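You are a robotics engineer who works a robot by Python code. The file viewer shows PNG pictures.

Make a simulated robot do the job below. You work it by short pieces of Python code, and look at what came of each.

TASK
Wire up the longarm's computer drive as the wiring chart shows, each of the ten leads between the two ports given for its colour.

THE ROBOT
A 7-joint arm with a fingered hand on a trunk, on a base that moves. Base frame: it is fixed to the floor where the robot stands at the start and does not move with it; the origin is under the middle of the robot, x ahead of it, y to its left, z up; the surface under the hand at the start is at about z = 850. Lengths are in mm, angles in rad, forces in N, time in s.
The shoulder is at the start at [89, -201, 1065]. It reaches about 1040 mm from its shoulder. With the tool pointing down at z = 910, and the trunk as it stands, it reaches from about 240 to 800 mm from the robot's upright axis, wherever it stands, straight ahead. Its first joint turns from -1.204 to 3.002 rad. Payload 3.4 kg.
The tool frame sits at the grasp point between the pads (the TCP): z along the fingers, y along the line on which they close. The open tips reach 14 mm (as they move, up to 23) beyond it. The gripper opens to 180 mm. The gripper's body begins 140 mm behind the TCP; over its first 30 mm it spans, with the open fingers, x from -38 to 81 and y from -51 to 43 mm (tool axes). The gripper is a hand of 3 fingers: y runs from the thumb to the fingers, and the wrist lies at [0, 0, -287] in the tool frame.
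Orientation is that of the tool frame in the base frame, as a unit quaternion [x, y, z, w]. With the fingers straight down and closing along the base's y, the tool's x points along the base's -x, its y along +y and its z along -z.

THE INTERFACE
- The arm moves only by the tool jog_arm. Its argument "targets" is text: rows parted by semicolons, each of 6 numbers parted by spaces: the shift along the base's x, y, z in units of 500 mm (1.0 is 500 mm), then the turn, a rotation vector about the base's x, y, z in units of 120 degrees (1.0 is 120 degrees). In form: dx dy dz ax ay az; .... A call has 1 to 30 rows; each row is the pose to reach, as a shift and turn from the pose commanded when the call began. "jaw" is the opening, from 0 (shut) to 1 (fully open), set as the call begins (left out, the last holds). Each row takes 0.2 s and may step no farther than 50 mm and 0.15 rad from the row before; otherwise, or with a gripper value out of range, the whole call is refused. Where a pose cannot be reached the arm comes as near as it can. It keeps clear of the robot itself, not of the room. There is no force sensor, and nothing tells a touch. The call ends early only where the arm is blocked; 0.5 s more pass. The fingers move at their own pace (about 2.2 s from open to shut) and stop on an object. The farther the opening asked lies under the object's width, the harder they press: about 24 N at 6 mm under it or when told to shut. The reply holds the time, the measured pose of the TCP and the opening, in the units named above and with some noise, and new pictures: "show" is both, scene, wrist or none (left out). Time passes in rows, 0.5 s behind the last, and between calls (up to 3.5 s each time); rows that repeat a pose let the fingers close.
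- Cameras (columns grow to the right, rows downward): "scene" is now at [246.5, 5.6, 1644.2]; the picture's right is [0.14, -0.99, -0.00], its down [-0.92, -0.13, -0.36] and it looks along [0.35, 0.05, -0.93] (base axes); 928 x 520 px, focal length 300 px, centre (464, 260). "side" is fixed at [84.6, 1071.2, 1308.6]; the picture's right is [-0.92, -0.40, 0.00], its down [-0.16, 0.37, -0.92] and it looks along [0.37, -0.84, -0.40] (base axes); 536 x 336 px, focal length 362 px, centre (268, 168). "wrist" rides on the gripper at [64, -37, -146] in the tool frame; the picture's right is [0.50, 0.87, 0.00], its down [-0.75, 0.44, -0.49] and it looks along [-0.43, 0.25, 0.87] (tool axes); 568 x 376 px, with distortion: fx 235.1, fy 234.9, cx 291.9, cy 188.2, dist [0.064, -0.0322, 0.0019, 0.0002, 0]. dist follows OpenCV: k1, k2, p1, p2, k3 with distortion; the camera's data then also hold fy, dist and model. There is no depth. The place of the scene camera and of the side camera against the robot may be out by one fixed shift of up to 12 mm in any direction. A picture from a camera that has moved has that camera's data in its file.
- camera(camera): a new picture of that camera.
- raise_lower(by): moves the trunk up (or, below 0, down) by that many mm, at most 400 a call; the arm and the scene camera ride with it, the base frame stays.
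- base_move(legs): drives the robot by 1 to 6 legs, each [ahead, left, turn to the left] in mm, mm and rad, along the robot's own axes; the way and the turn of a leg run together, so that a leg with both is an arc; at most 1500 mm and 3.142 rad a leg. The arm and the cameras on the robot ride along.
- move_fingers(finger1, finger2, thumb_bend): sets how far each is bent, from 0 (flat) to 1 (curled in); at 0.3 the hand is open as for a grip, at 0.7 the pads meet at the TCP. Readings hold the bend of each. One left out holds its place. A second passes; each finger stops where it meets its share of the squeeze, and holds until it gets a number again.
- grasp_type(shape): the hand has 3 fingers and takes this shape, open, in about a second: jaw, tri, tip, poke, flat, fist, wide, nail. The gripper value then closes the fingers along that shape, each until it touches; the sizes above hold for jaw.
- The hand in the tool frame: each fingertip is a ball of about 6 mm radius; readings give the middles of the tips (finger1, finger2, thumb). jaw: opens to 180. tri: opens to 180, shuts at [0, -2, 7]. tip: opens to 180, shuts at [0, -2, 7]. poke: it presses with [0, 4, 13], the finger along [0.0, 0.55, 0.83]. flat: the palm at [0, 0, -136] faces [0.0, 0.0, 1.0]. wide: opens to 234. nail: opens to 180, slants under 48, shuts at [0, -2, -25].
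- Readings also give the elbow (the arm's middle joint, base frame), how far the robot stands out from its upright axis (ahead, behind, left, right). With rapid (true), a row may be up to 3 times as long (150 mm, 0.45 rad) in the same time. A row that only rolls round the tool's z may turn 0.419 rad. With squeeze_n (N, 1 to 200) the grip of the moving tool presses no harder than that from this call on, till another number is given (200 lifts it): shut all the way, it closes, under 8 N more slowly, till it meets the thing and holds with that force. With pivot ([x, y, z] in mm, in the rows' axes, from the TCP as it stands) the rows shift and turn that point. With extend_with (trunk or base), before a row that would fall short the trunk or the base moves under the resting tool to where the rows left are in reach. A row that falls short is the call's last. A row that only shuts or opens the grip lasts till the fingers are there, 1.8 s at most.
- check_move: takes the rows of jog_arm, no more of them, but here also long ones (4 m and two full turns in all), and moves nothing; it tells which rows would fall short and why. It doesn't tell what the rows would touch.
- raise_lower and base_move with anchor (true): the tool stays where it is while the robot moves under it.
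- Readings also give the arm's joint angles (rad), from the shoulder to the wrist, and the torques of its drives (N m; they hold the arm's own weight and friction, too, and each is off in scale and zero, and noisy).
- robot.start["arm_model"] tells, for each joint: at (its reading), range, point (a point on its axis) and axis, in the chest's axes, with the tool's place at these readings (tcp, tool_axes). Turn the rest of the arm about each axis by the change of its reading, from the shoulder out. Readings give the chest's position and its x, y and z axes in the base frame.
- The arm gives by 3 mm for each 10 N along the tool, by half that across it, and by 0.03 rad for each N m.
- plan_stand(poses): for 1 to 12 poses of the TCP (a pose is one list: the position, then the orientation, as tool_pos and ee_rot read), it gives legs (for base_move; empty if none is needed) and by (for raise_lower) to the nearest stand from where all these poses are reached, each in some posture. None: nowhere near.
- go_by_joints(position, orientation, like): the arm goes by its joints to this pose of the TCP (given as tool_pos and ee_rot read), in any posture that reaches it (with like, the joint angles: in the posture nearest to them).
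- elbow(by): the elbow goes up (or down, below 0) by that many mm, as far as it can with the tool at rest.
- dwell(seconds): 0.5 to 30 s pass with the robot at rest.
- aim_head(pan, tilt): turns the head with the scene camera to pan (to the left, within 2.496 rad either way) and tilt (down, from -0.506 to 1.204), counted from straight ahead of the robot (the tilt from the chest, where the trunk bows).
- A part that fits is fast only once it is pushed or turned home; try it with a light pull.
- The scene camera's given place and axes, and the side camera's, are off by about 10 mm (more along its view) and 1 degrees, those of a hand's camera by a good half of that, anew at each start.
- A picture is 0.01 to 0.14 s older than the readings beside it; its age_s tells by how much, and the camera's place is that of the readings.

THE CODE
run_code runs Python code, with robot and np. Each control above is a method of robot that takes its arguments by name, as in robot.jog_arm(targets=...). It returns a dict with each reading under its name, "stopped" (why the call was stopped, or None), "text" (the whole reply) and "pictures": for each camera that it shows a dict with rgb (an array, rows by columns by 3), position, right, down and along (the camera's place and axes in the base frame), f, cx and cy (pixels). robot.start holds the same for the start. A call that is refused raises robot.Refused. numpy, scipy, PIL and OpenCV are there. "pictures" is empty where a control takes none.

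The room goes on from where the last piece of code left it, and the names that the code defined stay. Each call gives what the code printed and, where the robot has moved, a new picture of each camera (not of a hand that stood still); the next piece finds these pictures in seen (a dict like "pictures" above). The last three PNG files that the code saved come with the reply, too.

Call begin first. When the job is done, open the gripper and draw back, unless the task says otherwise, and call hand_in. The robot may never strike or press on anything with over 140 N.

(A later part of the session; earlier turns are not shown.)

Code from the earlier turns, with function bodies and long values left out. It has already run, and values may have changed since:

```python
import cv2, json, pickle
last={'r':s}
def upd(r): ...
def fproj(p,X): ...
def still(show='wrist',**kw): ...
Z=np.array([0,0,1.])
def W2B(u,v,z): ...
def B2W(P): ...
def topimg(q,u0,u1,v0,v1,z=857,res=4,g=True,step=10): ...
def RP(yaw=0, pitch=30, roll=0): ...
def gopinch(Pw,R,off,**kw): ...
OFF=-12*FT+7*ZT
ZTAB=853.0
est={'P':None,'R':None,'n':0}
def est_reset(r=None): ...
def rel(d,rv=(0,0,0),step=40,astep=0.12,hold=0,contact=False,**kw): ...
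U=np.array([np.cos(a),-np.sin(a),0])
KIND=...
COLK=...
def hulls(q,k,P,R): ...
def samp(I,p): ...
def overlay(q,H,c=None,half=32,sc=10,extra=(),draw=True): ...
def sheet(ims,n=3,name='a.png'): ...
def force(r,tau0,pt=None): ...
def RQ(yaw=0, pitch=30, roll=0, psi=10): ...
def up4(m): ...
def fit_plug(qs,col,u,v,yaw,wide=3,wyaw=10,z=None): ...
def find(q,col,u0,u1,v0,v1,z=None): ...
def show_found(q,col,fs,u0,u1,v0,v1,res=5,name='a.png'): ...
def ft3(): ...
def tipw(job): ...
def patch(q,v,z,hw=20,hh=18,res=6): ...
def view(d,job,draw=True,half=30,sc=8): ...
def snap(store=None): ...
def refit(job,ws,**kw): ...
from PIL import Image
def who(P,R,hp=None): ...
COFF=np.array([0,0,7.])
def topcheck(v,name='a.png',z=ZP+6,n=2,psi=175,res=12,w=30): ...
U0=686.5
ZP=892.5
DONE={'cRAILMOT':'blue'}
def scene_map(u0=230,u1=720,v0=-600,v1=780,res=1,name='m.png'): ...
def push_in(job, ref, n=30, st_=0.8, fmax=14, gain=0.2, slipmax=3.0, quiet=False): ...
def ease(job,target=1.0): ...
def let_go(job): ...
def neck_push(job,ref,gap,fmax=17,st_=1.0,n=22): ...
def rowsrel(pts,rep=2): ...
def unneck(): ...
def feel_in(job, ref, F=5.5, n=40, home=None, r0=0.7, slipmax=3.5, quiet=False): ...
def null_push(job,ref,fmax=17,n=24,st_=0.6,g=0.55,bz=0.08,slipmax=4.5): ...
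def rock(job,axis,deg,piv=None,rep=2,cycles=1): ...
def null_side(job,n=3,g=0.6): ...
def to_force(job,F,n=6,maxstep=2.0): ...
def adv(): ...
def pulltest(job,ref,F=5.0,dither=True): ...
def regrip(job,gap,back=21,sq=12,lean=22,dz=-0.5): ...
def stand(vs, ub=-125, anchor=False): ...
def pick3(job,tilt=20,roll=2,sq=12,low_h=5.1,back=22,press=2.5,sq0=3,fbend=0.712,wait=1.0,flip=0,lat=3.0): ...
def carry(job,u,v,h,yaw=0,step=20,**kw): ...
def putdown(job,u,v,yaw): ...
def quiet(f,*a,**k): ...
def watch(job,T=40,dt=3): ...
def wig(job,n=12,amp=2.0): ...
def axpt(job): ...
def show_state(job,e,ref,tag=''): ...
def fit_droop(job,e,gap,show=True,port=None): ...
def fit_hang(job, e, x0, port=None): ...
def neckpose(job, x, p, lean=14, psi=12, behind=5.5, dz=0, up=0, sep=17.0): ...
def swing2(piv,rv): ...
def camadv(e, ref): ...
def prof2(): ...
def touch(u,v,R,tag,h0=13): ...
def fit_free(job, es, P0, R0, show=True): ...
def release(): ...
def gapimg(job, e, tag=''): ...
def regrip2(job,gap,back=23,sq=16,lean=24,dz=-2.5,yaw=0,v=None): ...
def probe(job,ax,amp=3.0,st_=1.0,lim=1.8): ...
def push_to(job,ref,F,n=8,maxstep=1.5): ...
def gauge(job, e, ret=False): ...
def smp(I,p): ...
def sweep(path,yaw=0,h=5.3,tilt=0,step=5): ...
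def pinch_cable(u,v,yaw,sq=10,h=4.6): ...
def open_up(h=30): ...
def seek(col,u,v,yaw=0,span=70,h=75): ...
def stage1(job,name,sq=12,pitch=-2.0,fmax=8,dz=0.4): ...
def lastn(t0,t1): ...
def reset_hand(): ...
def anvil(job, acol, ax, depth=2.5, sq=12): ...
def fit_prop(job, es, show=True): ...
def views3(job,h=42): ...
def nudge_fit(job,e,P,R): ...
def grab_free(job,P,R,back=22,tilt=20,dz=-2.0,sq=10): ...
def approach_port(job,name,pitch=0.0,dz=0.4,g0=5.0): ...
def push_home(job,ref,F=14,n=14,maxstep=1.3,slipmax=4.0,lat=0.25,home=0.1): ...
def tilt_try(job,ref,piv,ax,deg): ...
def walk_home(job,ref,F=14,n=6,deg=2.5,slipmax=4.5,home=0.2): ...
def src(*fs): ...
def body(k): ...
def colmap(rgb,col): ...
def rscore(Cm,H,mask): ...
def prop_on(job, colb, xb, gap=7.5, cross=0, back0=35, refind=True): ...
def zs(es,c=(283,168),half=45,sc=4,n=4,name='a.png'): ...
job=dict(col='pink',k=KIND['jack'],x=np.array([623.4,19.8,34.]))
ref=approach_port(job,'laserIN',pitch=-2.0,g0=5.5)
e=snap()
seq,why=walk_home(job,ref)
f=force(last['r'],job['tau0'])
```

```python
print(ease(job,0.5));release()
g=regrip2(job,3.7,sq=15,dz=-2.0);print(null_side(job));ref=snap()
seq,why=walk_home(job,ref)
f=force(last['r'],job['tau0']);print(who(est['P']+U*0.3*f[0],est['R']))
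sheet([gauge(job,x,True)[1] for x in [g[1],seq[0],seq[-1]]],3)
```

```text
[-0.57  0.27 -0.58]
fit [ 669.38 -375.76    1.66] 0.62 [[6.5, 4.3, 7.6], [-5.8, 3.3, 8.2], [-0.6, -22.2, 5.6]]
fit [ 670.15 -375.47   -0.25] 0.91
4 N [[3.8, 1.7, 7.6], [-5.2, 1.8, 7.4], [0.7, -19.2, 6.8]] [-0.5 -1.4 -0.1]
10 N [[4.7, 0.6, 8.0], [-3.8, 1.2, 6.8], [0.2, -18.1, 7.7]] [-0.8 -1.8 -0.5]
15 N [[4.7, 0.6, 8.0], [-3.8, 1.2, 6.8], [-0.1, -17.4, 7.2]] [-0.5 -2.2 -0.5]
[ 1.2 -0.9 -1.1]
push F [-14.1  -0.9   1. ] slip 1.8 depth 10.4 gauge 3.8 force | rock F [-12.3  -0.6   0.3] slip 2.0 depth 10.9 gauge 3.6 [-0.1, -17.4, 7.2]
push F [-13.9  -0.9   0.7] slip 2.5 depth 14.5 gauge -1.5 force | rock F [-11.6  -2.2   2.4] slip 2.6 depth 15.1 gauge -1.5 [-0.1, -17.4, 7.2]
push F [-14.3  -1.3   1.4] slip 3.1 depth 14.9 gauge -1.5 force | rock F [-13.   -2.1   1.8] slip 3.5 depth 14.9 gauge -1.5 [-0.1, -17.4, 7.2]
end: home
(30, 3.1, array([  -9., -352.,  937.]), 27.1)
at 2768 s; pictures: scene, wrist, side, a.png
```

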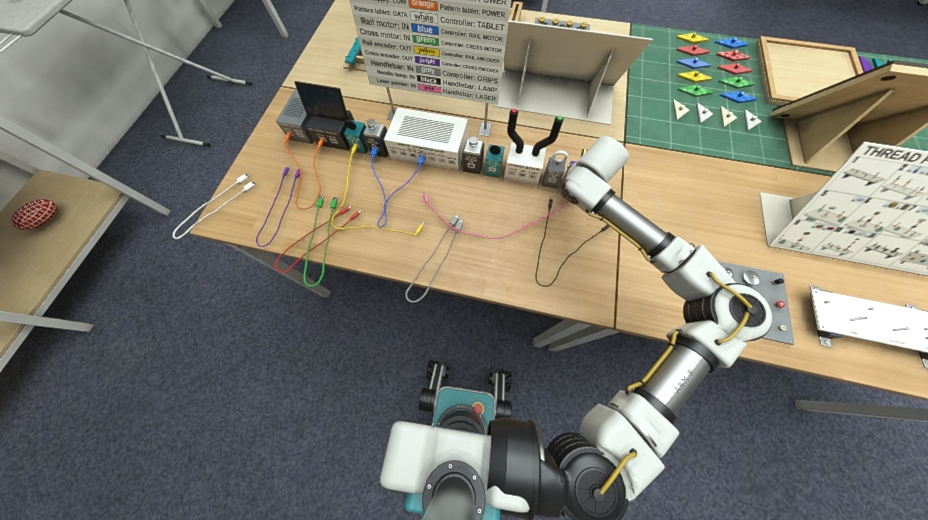

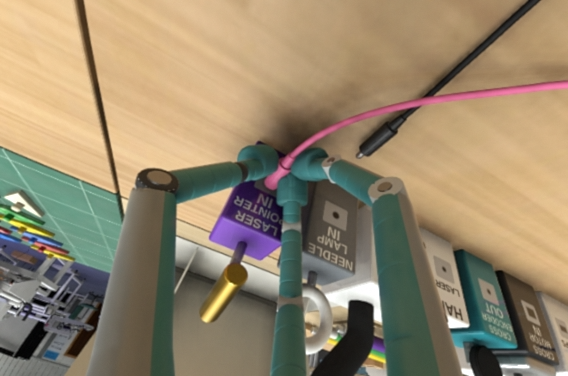

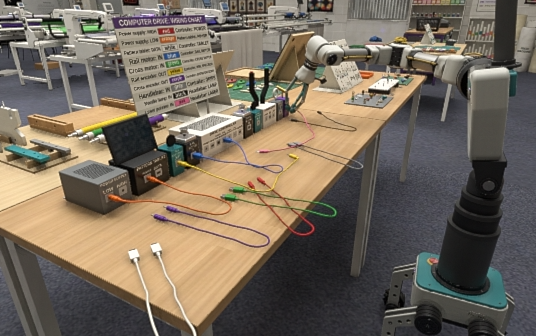

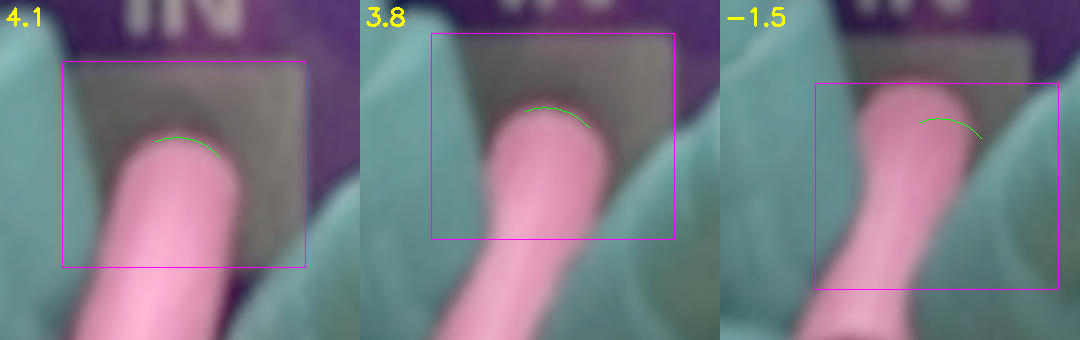

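```python
def gauge(job,e,ret=False):
    k=job['k'];q=e['q'];pv=job['port'][0];res=10;hw=18;hh=18
    im=patch(q,pv,ZP,hw=hw,hh=hh,res=res);C=colmap(im,job['col']).astype(np.float32);cam=B2W(np.array(q['position']))-[U0,pv,ZP]
    lab=cv2.cvtColor(im.astype(np.float32)/255,cv2.COLOR_RGB2Lab);ls=cv2.GaussianBlur(lab,(0,0),3)
    F=max(0,-force(e['r'],job['tau0'])[0]) if 'tau0' in job else 0
    tl=cv2.dilate((colmap(im,'teal')>.5).astype(np.uint8),np.ones((15,15))) if job['port'] is not None else 0
    bad=tl.copy()
    if job['col'] not in('black','grey','white'): bad|=cv2.dilate((C>.5).astype(np.uint8),np.ones((15,15))) if (C>.5)[:40].mean()<.3 else 0
    Gy=np.linalg.norm(np.gradient(ls,axis=0),axis=2)*(1-bad);Gx=np.linalg.norm(np.gradient(ls,axis=1),axis=2)*(1-bad)
    zc=10.3+0.2*F;lo,hi=int((hh-zc-2.6)*res),int((hh-zc+2.6)*res);top=lo+np.argmax(np.median(Gy[lo:hi,int((hw-3)*res):int((hw+10)*res)],axis=1))
    lo,hi=int((hw+9.3)*res),int((hw+15.5)*res);rt=lo+np.argmax(Gx[int(top+1*res):int(top+5*res),lo:hi].mean(0))
    zt=hh-top/res;vr=hw-rt/res;v0,z0=vr+12.15,zt-10.3;best=[]
    for g in np.arange(-1.5,10,0.1):
        s=-cam[0]/(-cam[0]-g);cv_=cam[1]+(v0-cam[1])*s;cz=cam[2]+(z0-cam[2])*s
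        if k['round']:
            an=np.radians(np.linspace(55,125,15))+np.arctan2(cam[2],cam[1])-np.pi/2;n=np.c_[np.cos(an),np.sin(an)];pt=np.array([cv_,cz])+n*k['w']/2*s
        else:
            t=np.linspace(-.35,.35,15);n=np.tile([0,1.],(15,1));pt=np.c_[cv_+t*k['w']*s,np.full(15,cz+k['h']/2*s)]
        px=lambda p:np.c_[(hw-p[:,0])*res,(hh-p[:,1])*res]
        a,b=smp(lab,px(pt-n*0.5)),smp(lab,px(pt+n*0.5));ref_=smp(lab,px(pt-n*2.0)).mean(0)-smp(lab,px(pt+n*1.6)).mean(0)
        best.append((((a-b)@(ref_/(np.linalg.norm(ref_)+1e-6))).mean()*min(1,smp(C,px(pt-n*1.5)).mean()*2+.05),g,px(pt)))
    sc,g,pts=max(best,key=lambda b:b[0])
    if not ret: return round(g,1)
    im=np.ascontiguousarray((255*(im/255.)**0.6).astype(np.uint8));cv2.polylines(im,[pts.astype(np.int32)],False,(0,255,0),1)
    cv2.rectangle(im,(int(rt-24.3*res),int(top)),(int(rt),int(top+20.6*res)),(255,0,255),1);cv2.putText(im,'%.1f'%g,(5,25),0,.8,(255,255,0),2)
    return g,im
ims=[gauge(job,x,True)[1] for x in [g[1],seq[0],seq[2],seq[-1]]]
print(ease(job,0)); print(null_side(job)); e=pulltest(job,ref,5,dither=False); ims.append(gauge(job,e,True)[1]); release(); sheet(ims,5,'b.png'); im=topcheck(job['port'][0],z=ZP+1)
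```

```text
[-0.36 -2.3   0.18]
[ 1.  -1.2  0.6]
pull (N, moved mm): [(3.6, -0.4), (4.6, -0.3)]
at 2787 s; pictures: scene, wrist, side, b.png, a.png
```

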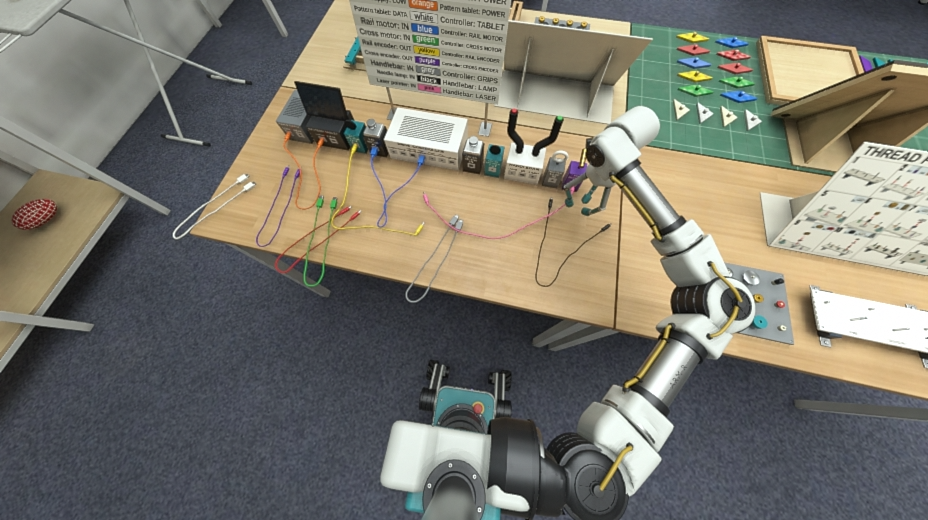

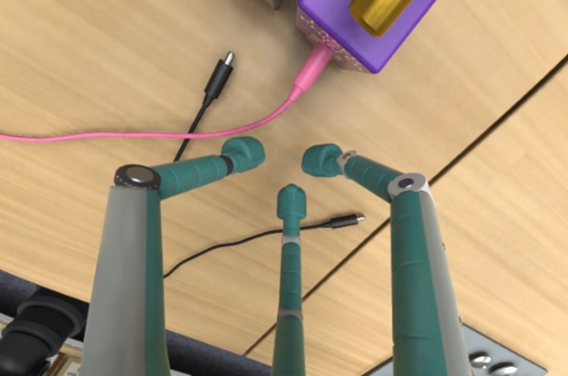

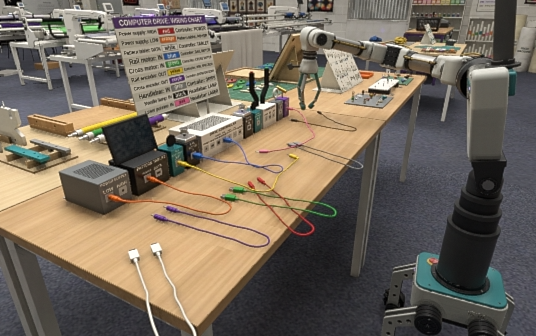

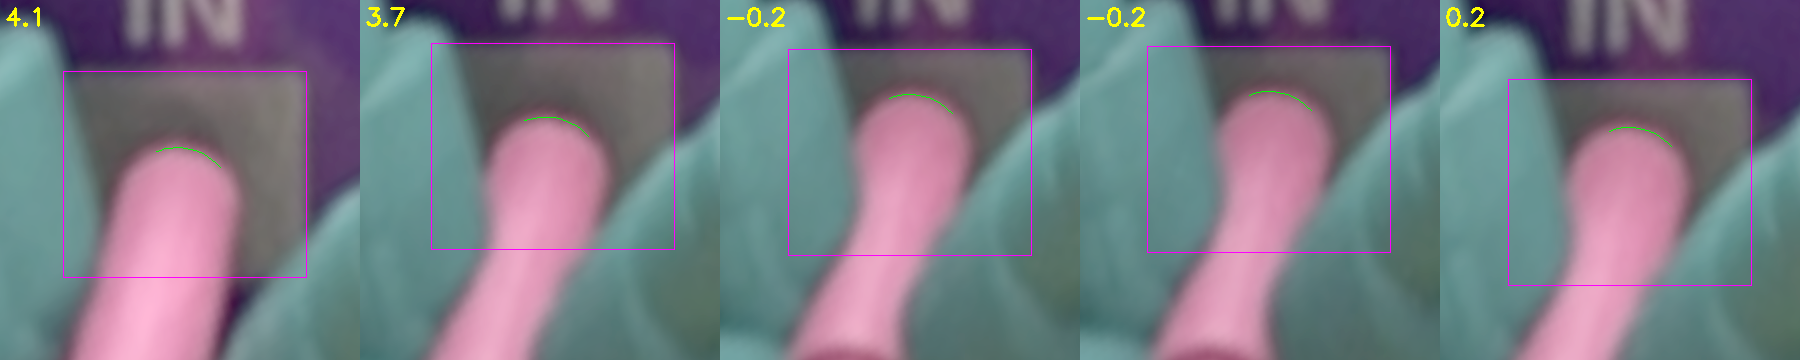

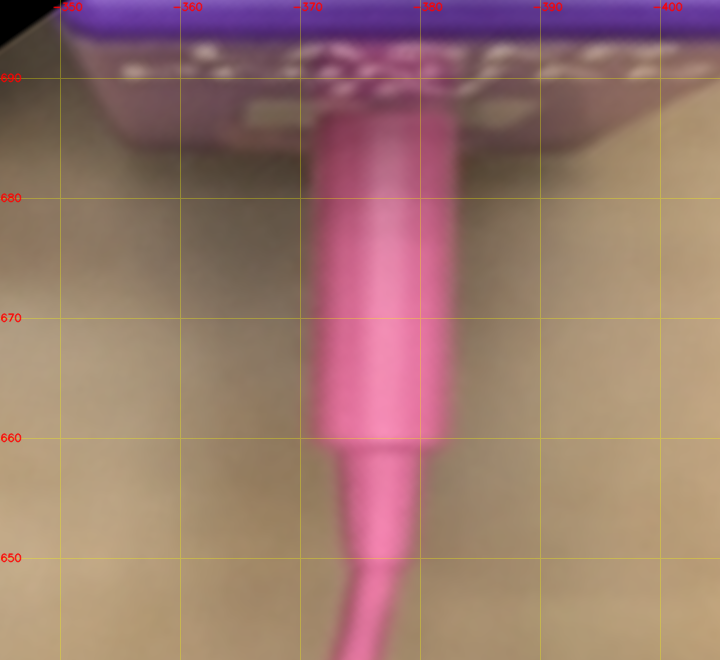

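```python
DONE['laserIN']='pink'
def back_from_top(v):
    gopinch(W2B(U0-82,v-20,925),RQ(0,3,0,90),COFF);gopinch(W2B(U0-150,v,960),RQ(0,8,0,0),COFF,step=30)
_stand=stand
def stand(vs,ub=-125,anchor=False):
    _stand(vs,ub,anchor)
    for i in range(6):
        p0=np.array(last['r']['tool_pos']);rel(Z*0.5,contact=True);upd(robot.dwell(seconds=1));r=still('none')
        est_reset(r)
        if np.linalg.norm(np.array(r['tool_pos'])-p0)<1.5 and i>0: break
back_from_top(-375)
stand(-170)
job=seek('pink',565,55,span=80,h=70)
scene_map(res=1.2)
```

```text
base at [-123.7, 39.1, -0.006] tool [ 538. -148.  968.]
pink [557.13  65.78  31.  ] 0.83
at 2804 s; pictures: scene, wrist, side, b.png, m.png
```

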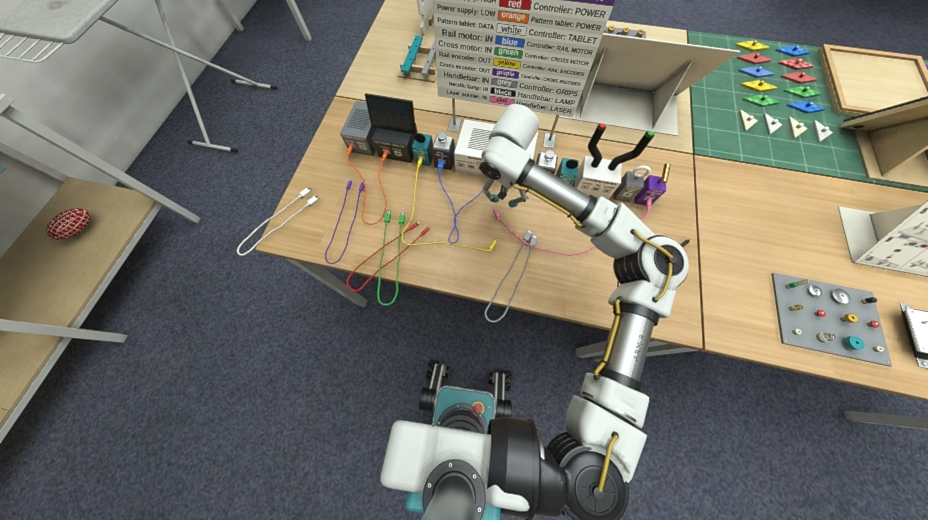

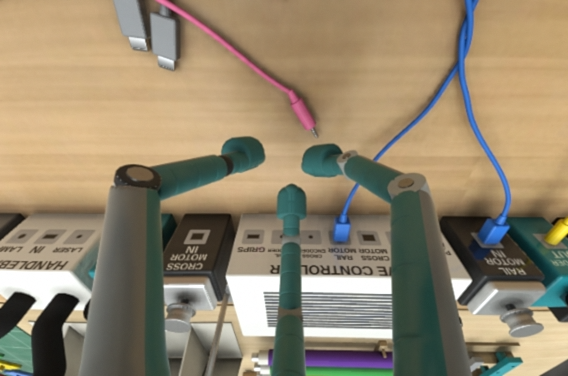

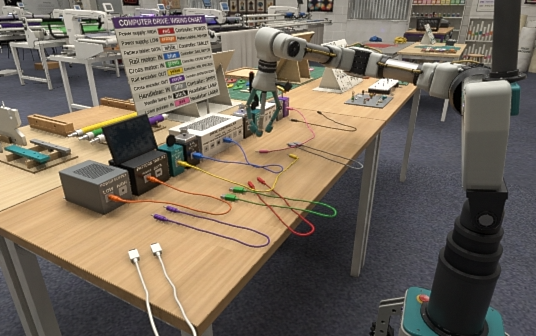

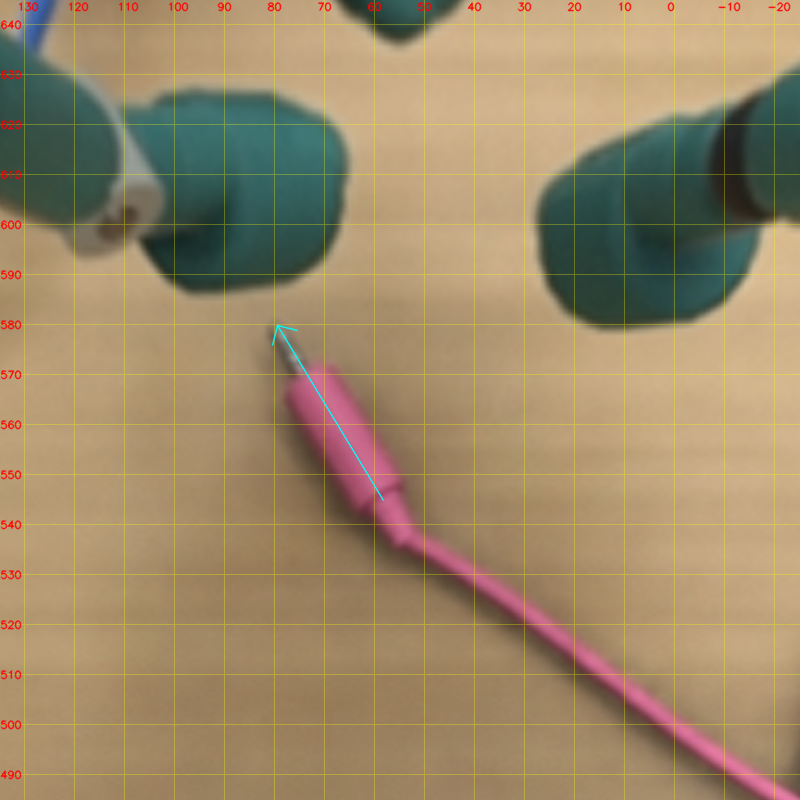

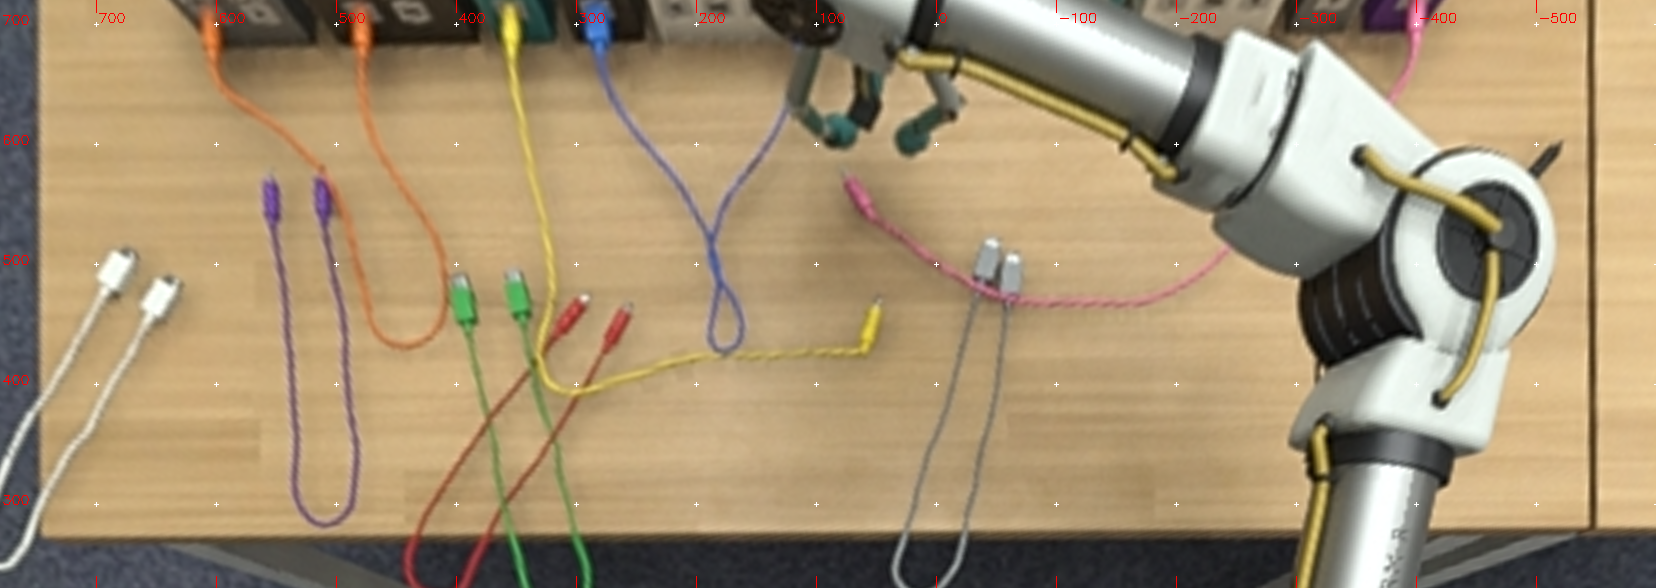

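```python
def trace(q,col,x,n=9,ds=10):
    # follow the cable from the end of the strain relief
    k=KIND[COLK[col]];C=up4(colmap(q['rgb'],col));a=np.radians(x[2])+np.pi;p=np.array(x[:2])+(k['L']/2+10)*np.array([np.cos(a),np.sin(a)]);pts=[p]
    for i in range(n):
        an=a+np.radians(np.linspace(-1,1,61)*(100 if i==0 else 40));sc=0
        for r_ in(0.7,1.0,1.3):
            c=p+ds*r_*np.c_[np.cos(an),np.sin(an)];sc=sc+samp(C,fproj(q,np.array([W2B(u,v,ZTAB+2.5) for u,v in c])))
        if sc.max()>0.6:
            j=np.argmax(cv2.GaussianBlur(sc[:,None].astype(np.float32),(1,0),0,sigmaY=2)[:,0]);a=an[j]
        p=p+ds*np.array([np.cos(a),np.sin(a)]);pts.append(p)
    return np.array(pts)
def cable_pt(pts,i): d=pts[i-1]-pts[i+1];return pts[i][0],pts[i][1],np.degrees(np.arctan2(d[1],d[0]))
gopinch(W2B(535,0,ZTAB+60),RP(0,8),OFF);d=snap()
pts=trace(d['q'],'pink',job['x']);print(np.round(pts))
xg=[fit_plug([d['q']],'grey',*x0,wide=5,wyaw=10) for x0 in([497,-42,-12],[487,-62,-5])];print([(np.round(x[0],1),round(x[2],2)) for x in xg])
im=topimg(d['q'],450,590,-90,90,z=ZTAB+4,res=5)
for p in list(pts)+[x[0][:2] for x in xg]: cv2.circle(im,(int((90-p[1])*5),int((590-p[0])*5)),4,(0,255,255),1)
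Image.fromarray(im).save('b.png')
c=cable_pt(pts,4);print(c)
es=pinch_cable(*c);zs(es,half=70,sc=3,n=3)
```

```text
[[537.  54.]
 [533.  45.]
 [527.  36.]
 [522.  28.]
 [516.  20.]
 [509.  12.]
 [503.   4.]
 [498.  -4.]
 [492. -12.]
 [487. -21.]]
[(array([499.5, -40.1, -16. ]), np.float64(0.74)), (array([486.2, -60.1,  -6.3]), np.float64(0.74))]
(np.float64(515.5225430815079), np.float64(19.912032031001015), np.float64(52.32845291355019))
[[3.1, 2.2, 7.7], [-3.0, 1.5, 7.5], [0.2, -9.0, 8.7]]
[[3.1, 2.2, 7.7], [-2.0, 1.4, 8.2], [0.2, -9.0, 8.7]]
at 2817 s; pictures: scene, wrist, side, b.png, a.png
```

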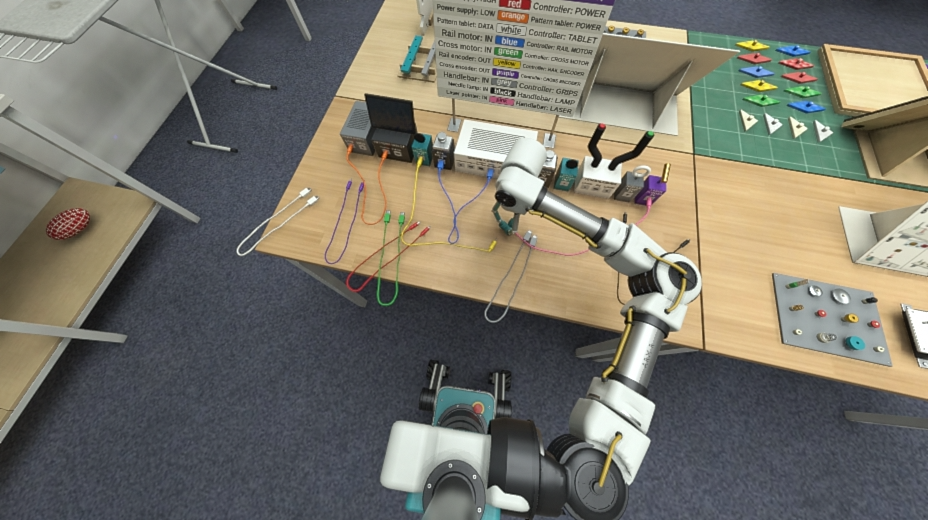

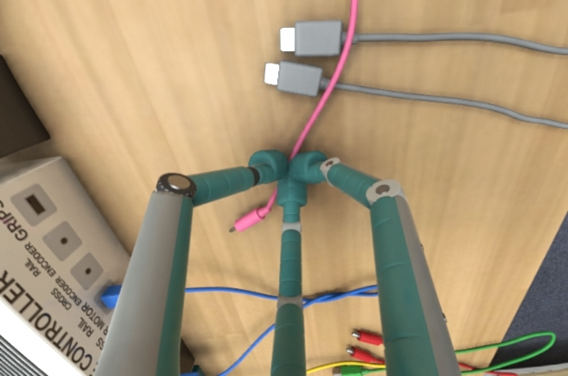

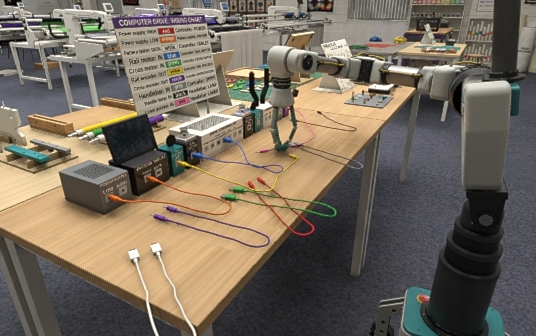

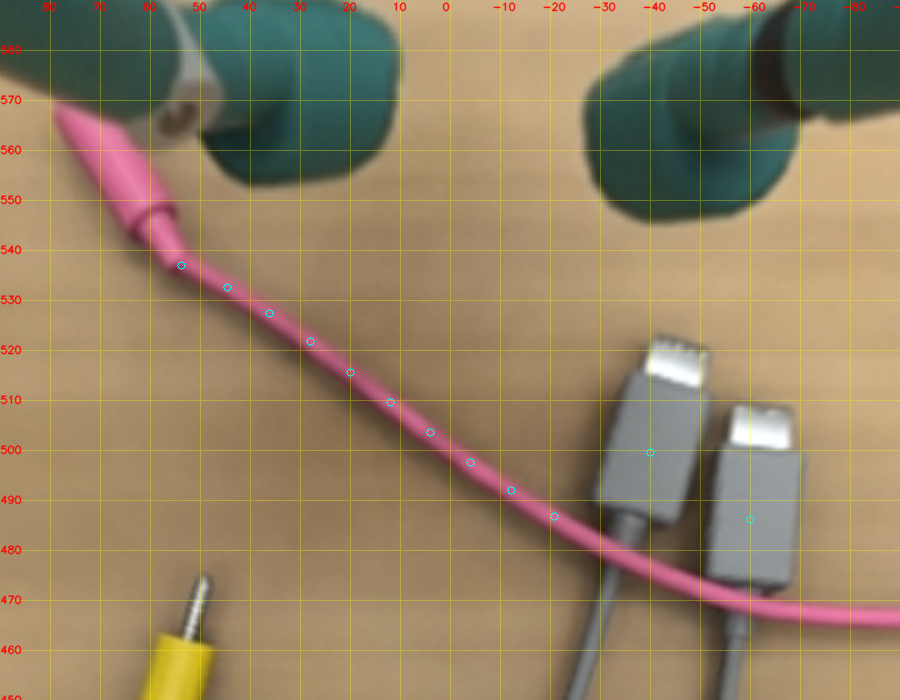

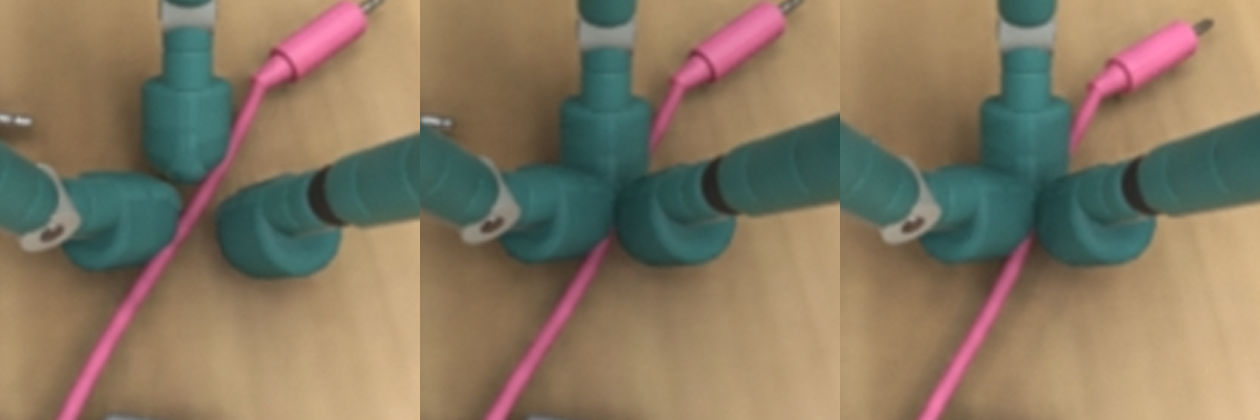

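```python
PO=np.array([0,-4.5,7.])
def tow(path,h=20,step=8):
    for u,v,y in path: gopinch(W2B(u,v,ZTAB+h),RQ(y,0,0,0),PO,step=step,contact=True)
    return snap()
e1=tow([(517,10,55),(514,-10,62),(490,-60,62)],h=22)
e2=tow([(490,-60,62)],h=15.5,step=3)
open_up(25)
job['x']=np.array([517,-3,60.])
gopinch(W2B(500,-25,ZTAB+55),RP(0,8),OFF);d=snap();fs=find(d['q'],'pink',460,580,-70,50);show_found(d['q'],'pink',fs,450,580,-90,50,name='b.png')
zs([e1,e2],half=80,sc=3,n=2)
```

```text
at 2830 s; pictures: scene, wrist, side, b.png, a.png
```

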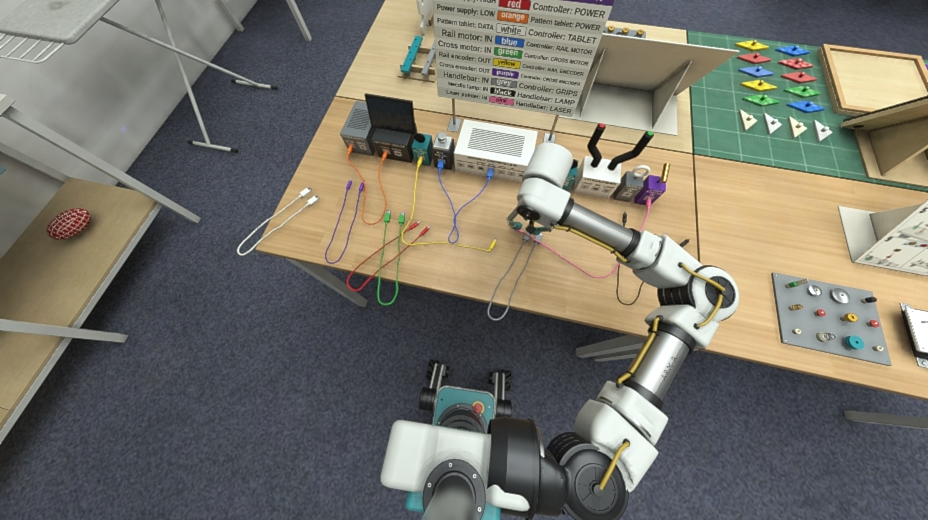

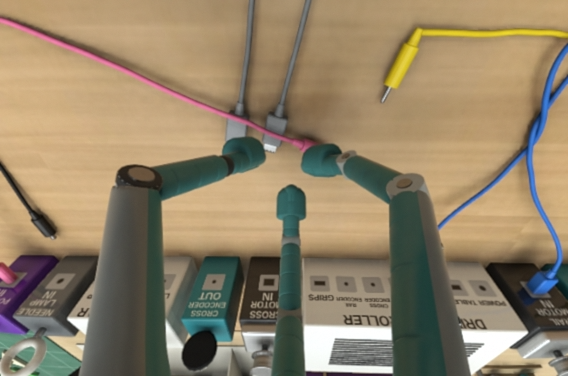

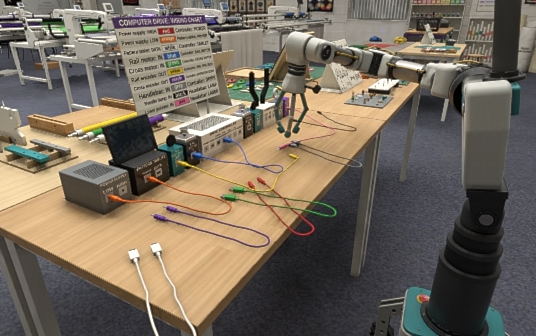

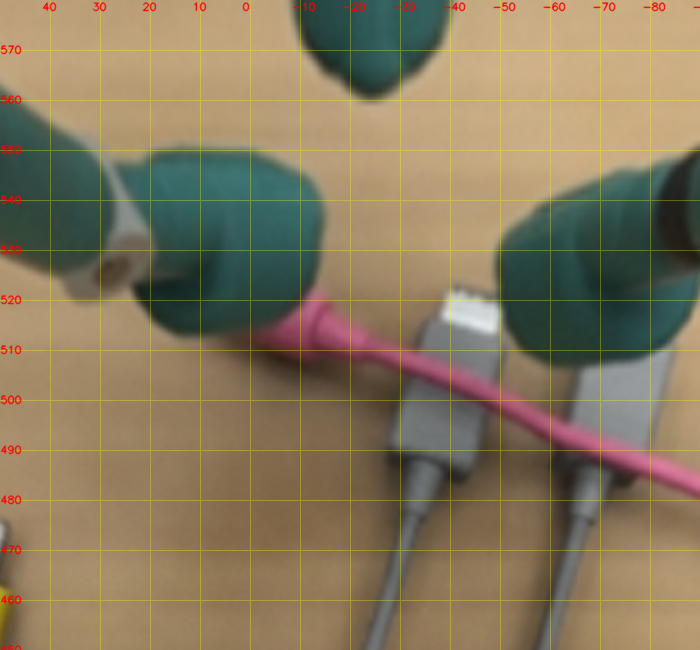

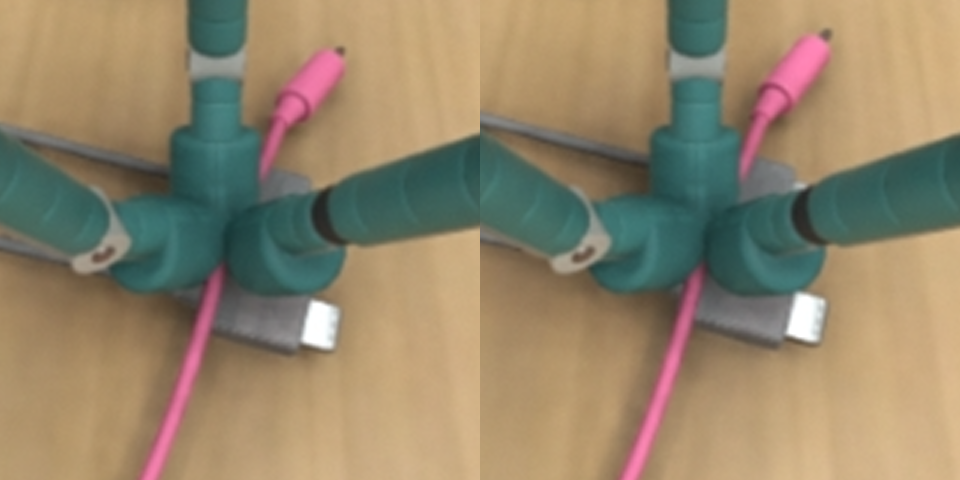

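```python
def deep_grab(job,back=22,dz=-2.5,tilt=20):
    es=views3(job);P,R=fit_prop(job,es,show=False);ims=[overlay(e['q'],hulls(e['q'],job['k'],P,R),half=30,sc=8) for e in es]
    hg=(P+R.apply([-back,0,0]))[2]-ZTAB
    if hg<7.2: sheet(ims,3);raise RuntimeError('not propped enough %.1f'%hg)
    g=grab_free(job,P,R,back=back,dz=max(dz,5.0-hg),tilt=tilt)
    rel(Z*8,step=3,contact=True);e=snap();g.append(e);refit(job,[e['w'],snap()['w']],spitch=1.0,sdepth=0.5);job['ref0']=e
    sheet(ims+[view(x,job) for x in (g[0],g[2],g[3])],3)
job['x']=np.array([520,0,68.]);job.pop('port',None)
deep_grab(job)
```

```text
front [520.4  10.1 859.3] pitch -12.2 yaw 65.1 score 6.03; axis at the grip 10.9 over the table
nudge [-0.3 -0.1]
nudge [-0.2 -0.2]
3 N [[3.3, 1.8, 7.9], [-5.4, 2.0, 6.9], [0.4, -18.6, 6.8]]
10 N [[3.3, 1.8, 7.9], [-3.1, 2.4, 7.1], [0.0, -17.5, 6.9]] [ 0.1 -0.  -0.2]
hand fit: shift [ 0.63 -0.22  0.03] yaw,pitch,roll [ 0.77 -0.07  0.  ] score 5.88 0.58
in hand [-20.86  -6.99  12.28] [-0.94  0.01  0.34] tips on plug [[-24.1, 9.1, -4.2], [-18.3, 9.6, -1.2], [-21.6, -10.2, -2.1]]
at 2849 s; pictures: scene, wrist, side, a.png
```

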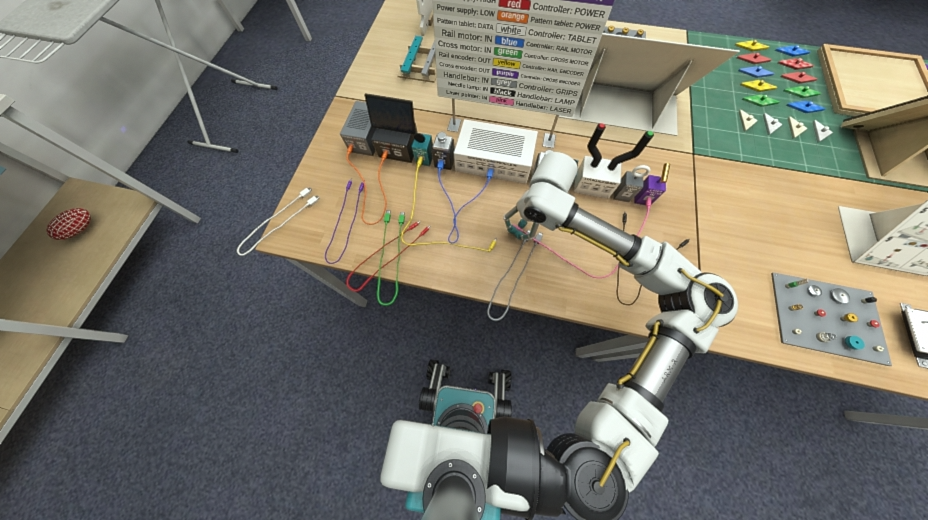

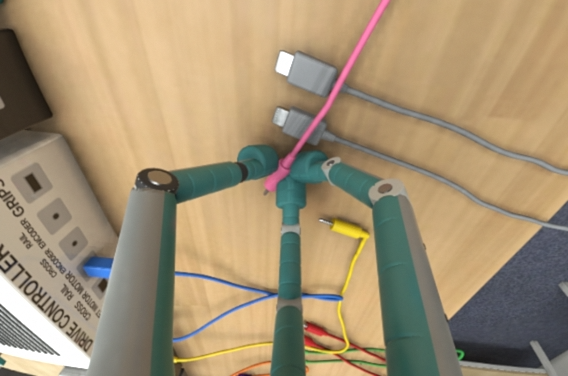

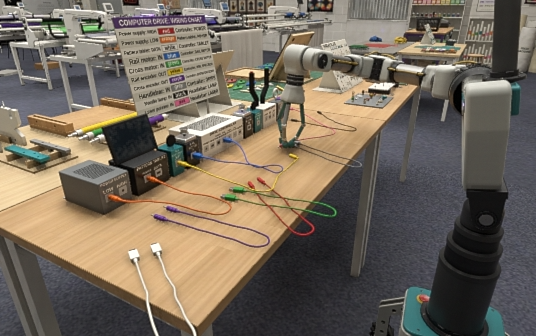

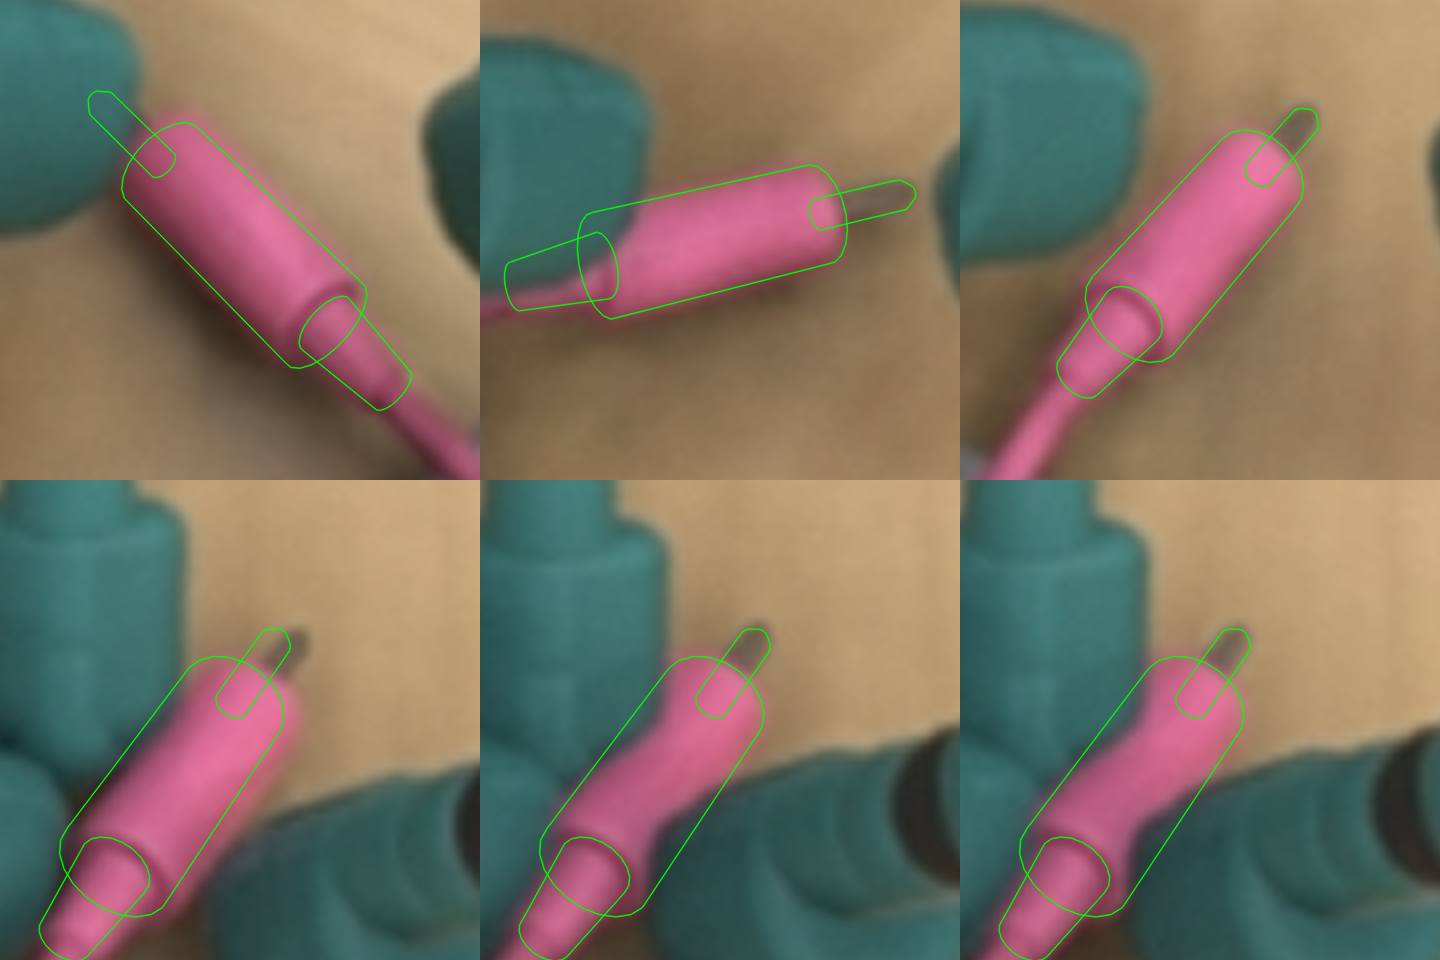

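```python
carry(job,535,0,50,yaw=60,step=10)
carry(job,590,-90,55,yaw=35,step=12)
carry(job,620,-175,45,yaw=5,step=12)
ref=approach_port(job,'hbLASER',pitch=-2.0,g0=5.5)
print(job['port'],tipw(job))
seq=push_in(job,ref,n=26,st_=1.0,fmax=8,gain=0.15,slipmax=2.0)
print('gauge',gauge(job,seq[-1]),ft3())
sheet([view(ref,job)]+[view(e,job,draw=False) for e in [seq[min(2,len(seq)-1)],seq[len(seq)//2],seq[-1]]],4)
```

```text
at [535.  -0. 903.] held 0.59 [0.   0.21 0.97]
at [590. -90. 908.] held 0.61 [0.   0.38 0.96]
at [ 620. -175.  898.] held 0.57 [0.04 0.43 0.95]
at [ 646. -184.  892.] held 0.61 [0.15 0.17 0.95]
18 hole [-183.13  891.98    0.98]
11 hole [-183.06  891.84    0.98]
hand fit: shift [0.01 0.01 0.03] yaw,pitch,roll [-0.59 -0.01 -0.  ] score 5.65 0.55
in hand [-20.87  -7.17  12.31] [-0.94  0.    0.34] tips on plug [[-24.2, 9.0, -4.2], [-18.5, 9.6, -1.2], [-21.5, -10.3, -2.1]]
(np.float64(-183.0953169517716), np.float64(891.9085006135206)) [ 680.92 -182.98  892.49]
cmd -4.6 depth -4.6 slip 0.0 (1.00) F [-0.   0.1  0.5] v,z [0.1 0.6]
cmd -3.6 depth -3.5 slip 0.0 (1.00) F [ 0.4 -0.  -0.3] v,z [0.1 0.6]
cmd -2.6 depth -2.3 slip 0.0 (1.00) F [ 0.9 -0.  -0.5] v,z [0.1 0.6]
cmd -1.6 depth -1.6 slip 0.1 (1.00) F [ 0.3 -0.  -0.1] v,z [0.1 0.6]
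cmd -0.6 depth -0.7 slip 0.1 (1.00) F [-0.3  0.   0.2] v,z [0.1 0.6]
cmd 0.4 depth 0.5 slip 0.1 (1.00) F [ 0.5 -0.1 -0.5] v,z [0.1 0.6]
cmd 1.4 depth 1.3 slip 0.1 (1.00) F [-0.  -0.1 -0.1] v,z [0.1 0.6]
cmd 2.4 depth 1.3 slip 0.3 (0.99) F [-2.3 -0.2  0.3] v,z [0.1 0.6]
cmd 3.4 depth 2.3 slip 0.5 (0.99) F [-1.8 -0.2 -0.4] v,z [0.1 0.6]
cmd 4.4 depth 2.5 slip 0.7 (0.99) F [-3.8 -0.2  0.2] v,z [0.1 0.6]
cmd 5.4 depth 3.5 slip 0.7 (0.99) F [-3.6 -0.5 -0. ] v,z [0.1 0.6]
cmd 6.4 depth 5.0 slip 0.6 (0.98) F [-2.3 -0.5  0.2] v,z [0.1 0.6]
cmd 7.4 depth 5.5 slip 0.8 (0.98) F [-3.4 -0.2  0.7] v,z [0.1 0.6]
cmd 8.4 depth 6.4 slip 0.9 (0.98) F [-3.4 -0.4 -0.6] v,z [0.1 0.6]
cmd 9.4 depth 6.6 slip 1.1 (0.97) F [-5.1 -0.3 -0.6] v,z [0.1 0.6]
cmd 10.4 depth 6.9 slip 1.4 (0.97) F [-6.2 -0.5 -0.8] v,z [0.1 0.6]
cmd 11.4 depth 6.8 slip 1.9 (0.95) F [-7.9 -0.2 -0.2] v,z [0.1 0.6]
cmd 12.4 depth 7.4 slip 2.0 (0.96) F [-8.9 -0.2  0.6] v,z [0.1 0.6]
end: slip peak 8.9 depth 7.4
gauge 4.5 [[5.4, 2.5, 7.5], [-3.1, 2.7, 6.4], [0.0, -17.5, 6.9]]
at 2877 s; pictures: scene, wrist, side, a.png
```

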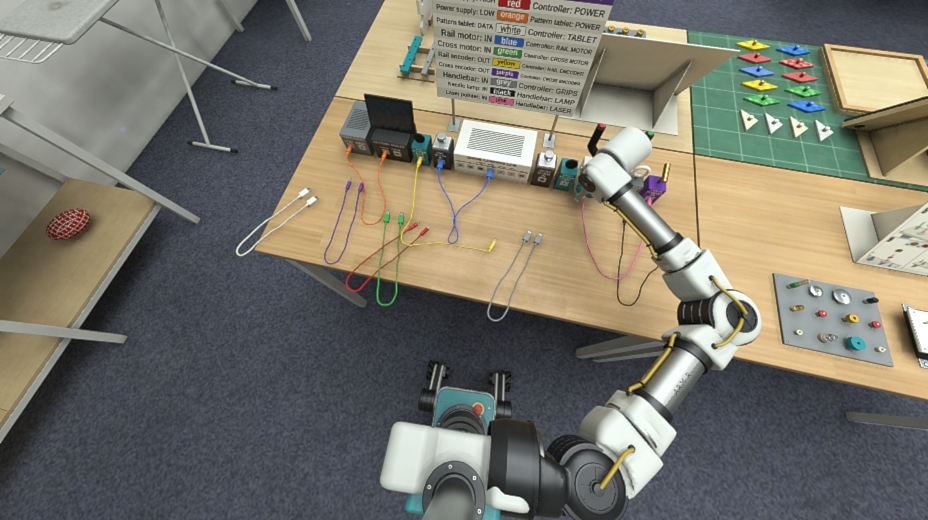

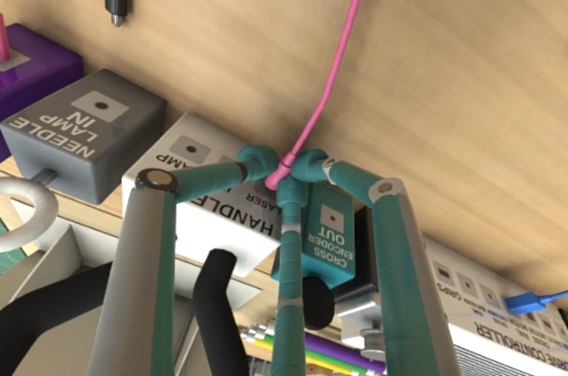

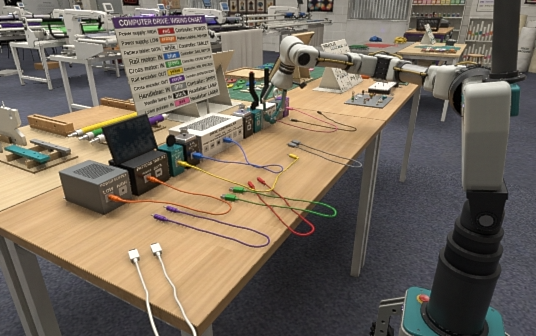

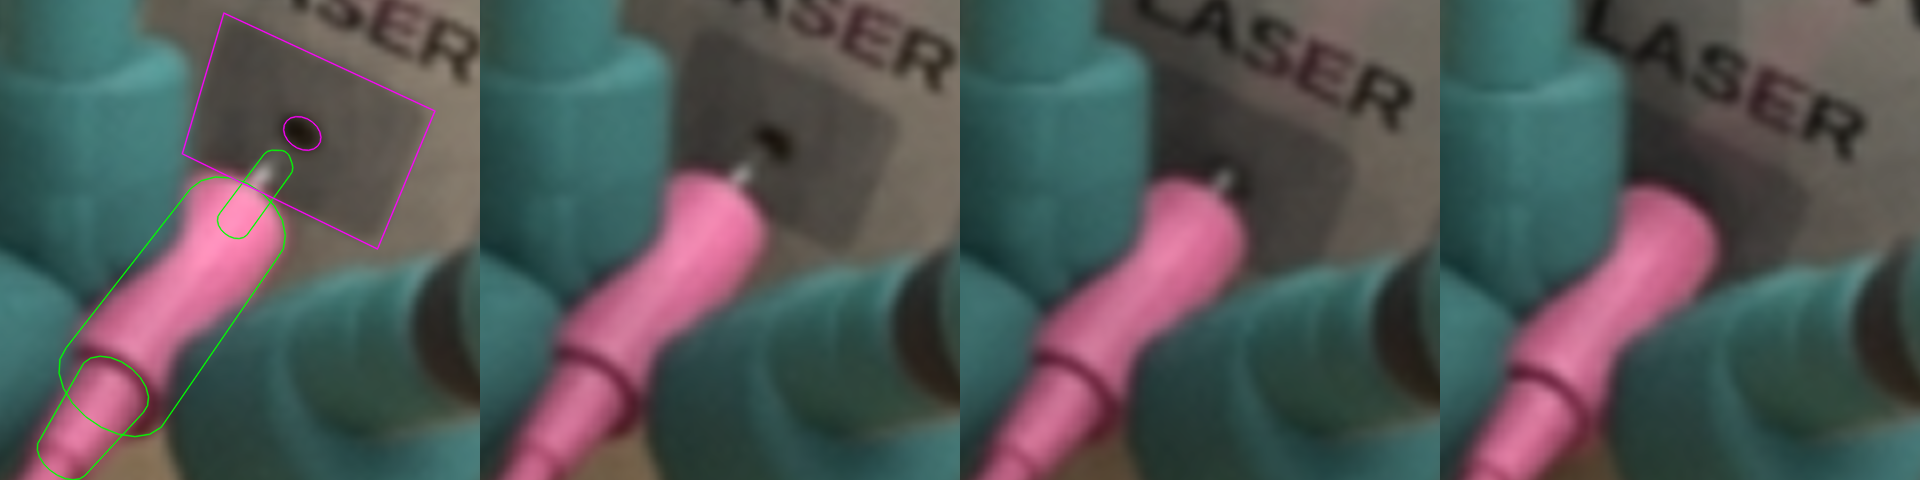

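```python
def finish(job,gap,sq=15,F=14.5,tries=2):
    ims=[];why=''
    for t in range(tries):
        ease(job,0.5);release()
        g=quiet(regrip2,job,gap,sq=sq,dz=-2.0);print('regrip',np.round(job['x'],1),ft3(),null_side(job));ref=snap();job['ref']=ref
        seq,why=walk_home(job,ref,F=F);gap,im=gauge(job,seq[-1],True);ims+=[gauge(job,g[1],True)[1],im]
        if why in('home','lost') or gap<0.3: break
    print(ease(job,0))
    if why!='lost' and gap<0.6:
        null_side(job);e=pulltest(job,ref,5,dither=False);g2,im=gauge(job,e,True);ims.append(im);print('gap after the pull %.1f'%g2)
    sheet(ims,5,'b.png');return gap,why
gap,why=finish(job,4.5)
if gap<0.6: release();im=topcheck(job['port'][0],z=ZP+1)
```

```text
regrip [ 666.5 -184.     0.9] [[4.3, 2.5, 7.0], [-4.3, 1.0, 7.2], [-0.9, -16.3, 5.9]] [ 1.2 -0.6 -0.1]
push F [-12.4  -0.9   0.6] slip 4.0 depth 12.7 gauge 0.2 steps | rock F [-11.1  -1.7   1. ] slip 4.9 depth 12.3 gauge 4.9 [0.1, -18.2, 5.9]
push F [-14.8  -0.4   2.2] slip 5.4 depth 11.8 gauge 4.8 slip | 
end: slip
regrip [ 674.3 -182.5    0.1] [[1.6, -1.3, 6.2], [-2.1, 0.0, 7.2], [0.3, -15.3, 6.0]] [-3.8 -0.4  0.4]
push F [-15.1  -0.4   1.2] slip 0.6 depth 13.9 gauge -0.1 force | rock F [-13.7  -0.5   1.6] slip 0.5 depth 14.4 gauge -0.6 [-0.7, -15.7, 5.9]
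push F [-15.7  -0.3   1.1] slip 0.7 depth 14.1 gauge -0.6 force | rock F [-15.5  -0.    1.1] slip 0.8 depth 14.1 gauge -0.6 [-0.7, -15.7, 5.9]
end: home
[0.33 0.21 1.96]
pull (N, moved mm): [(2.5, 0.1), (0.8, 1.2), (4.3, 1.2), (4.8, 1.0)]
gap after the pull 7.5
at 2958 s; pictures: scene, wrist, side, b.png, a.png
```

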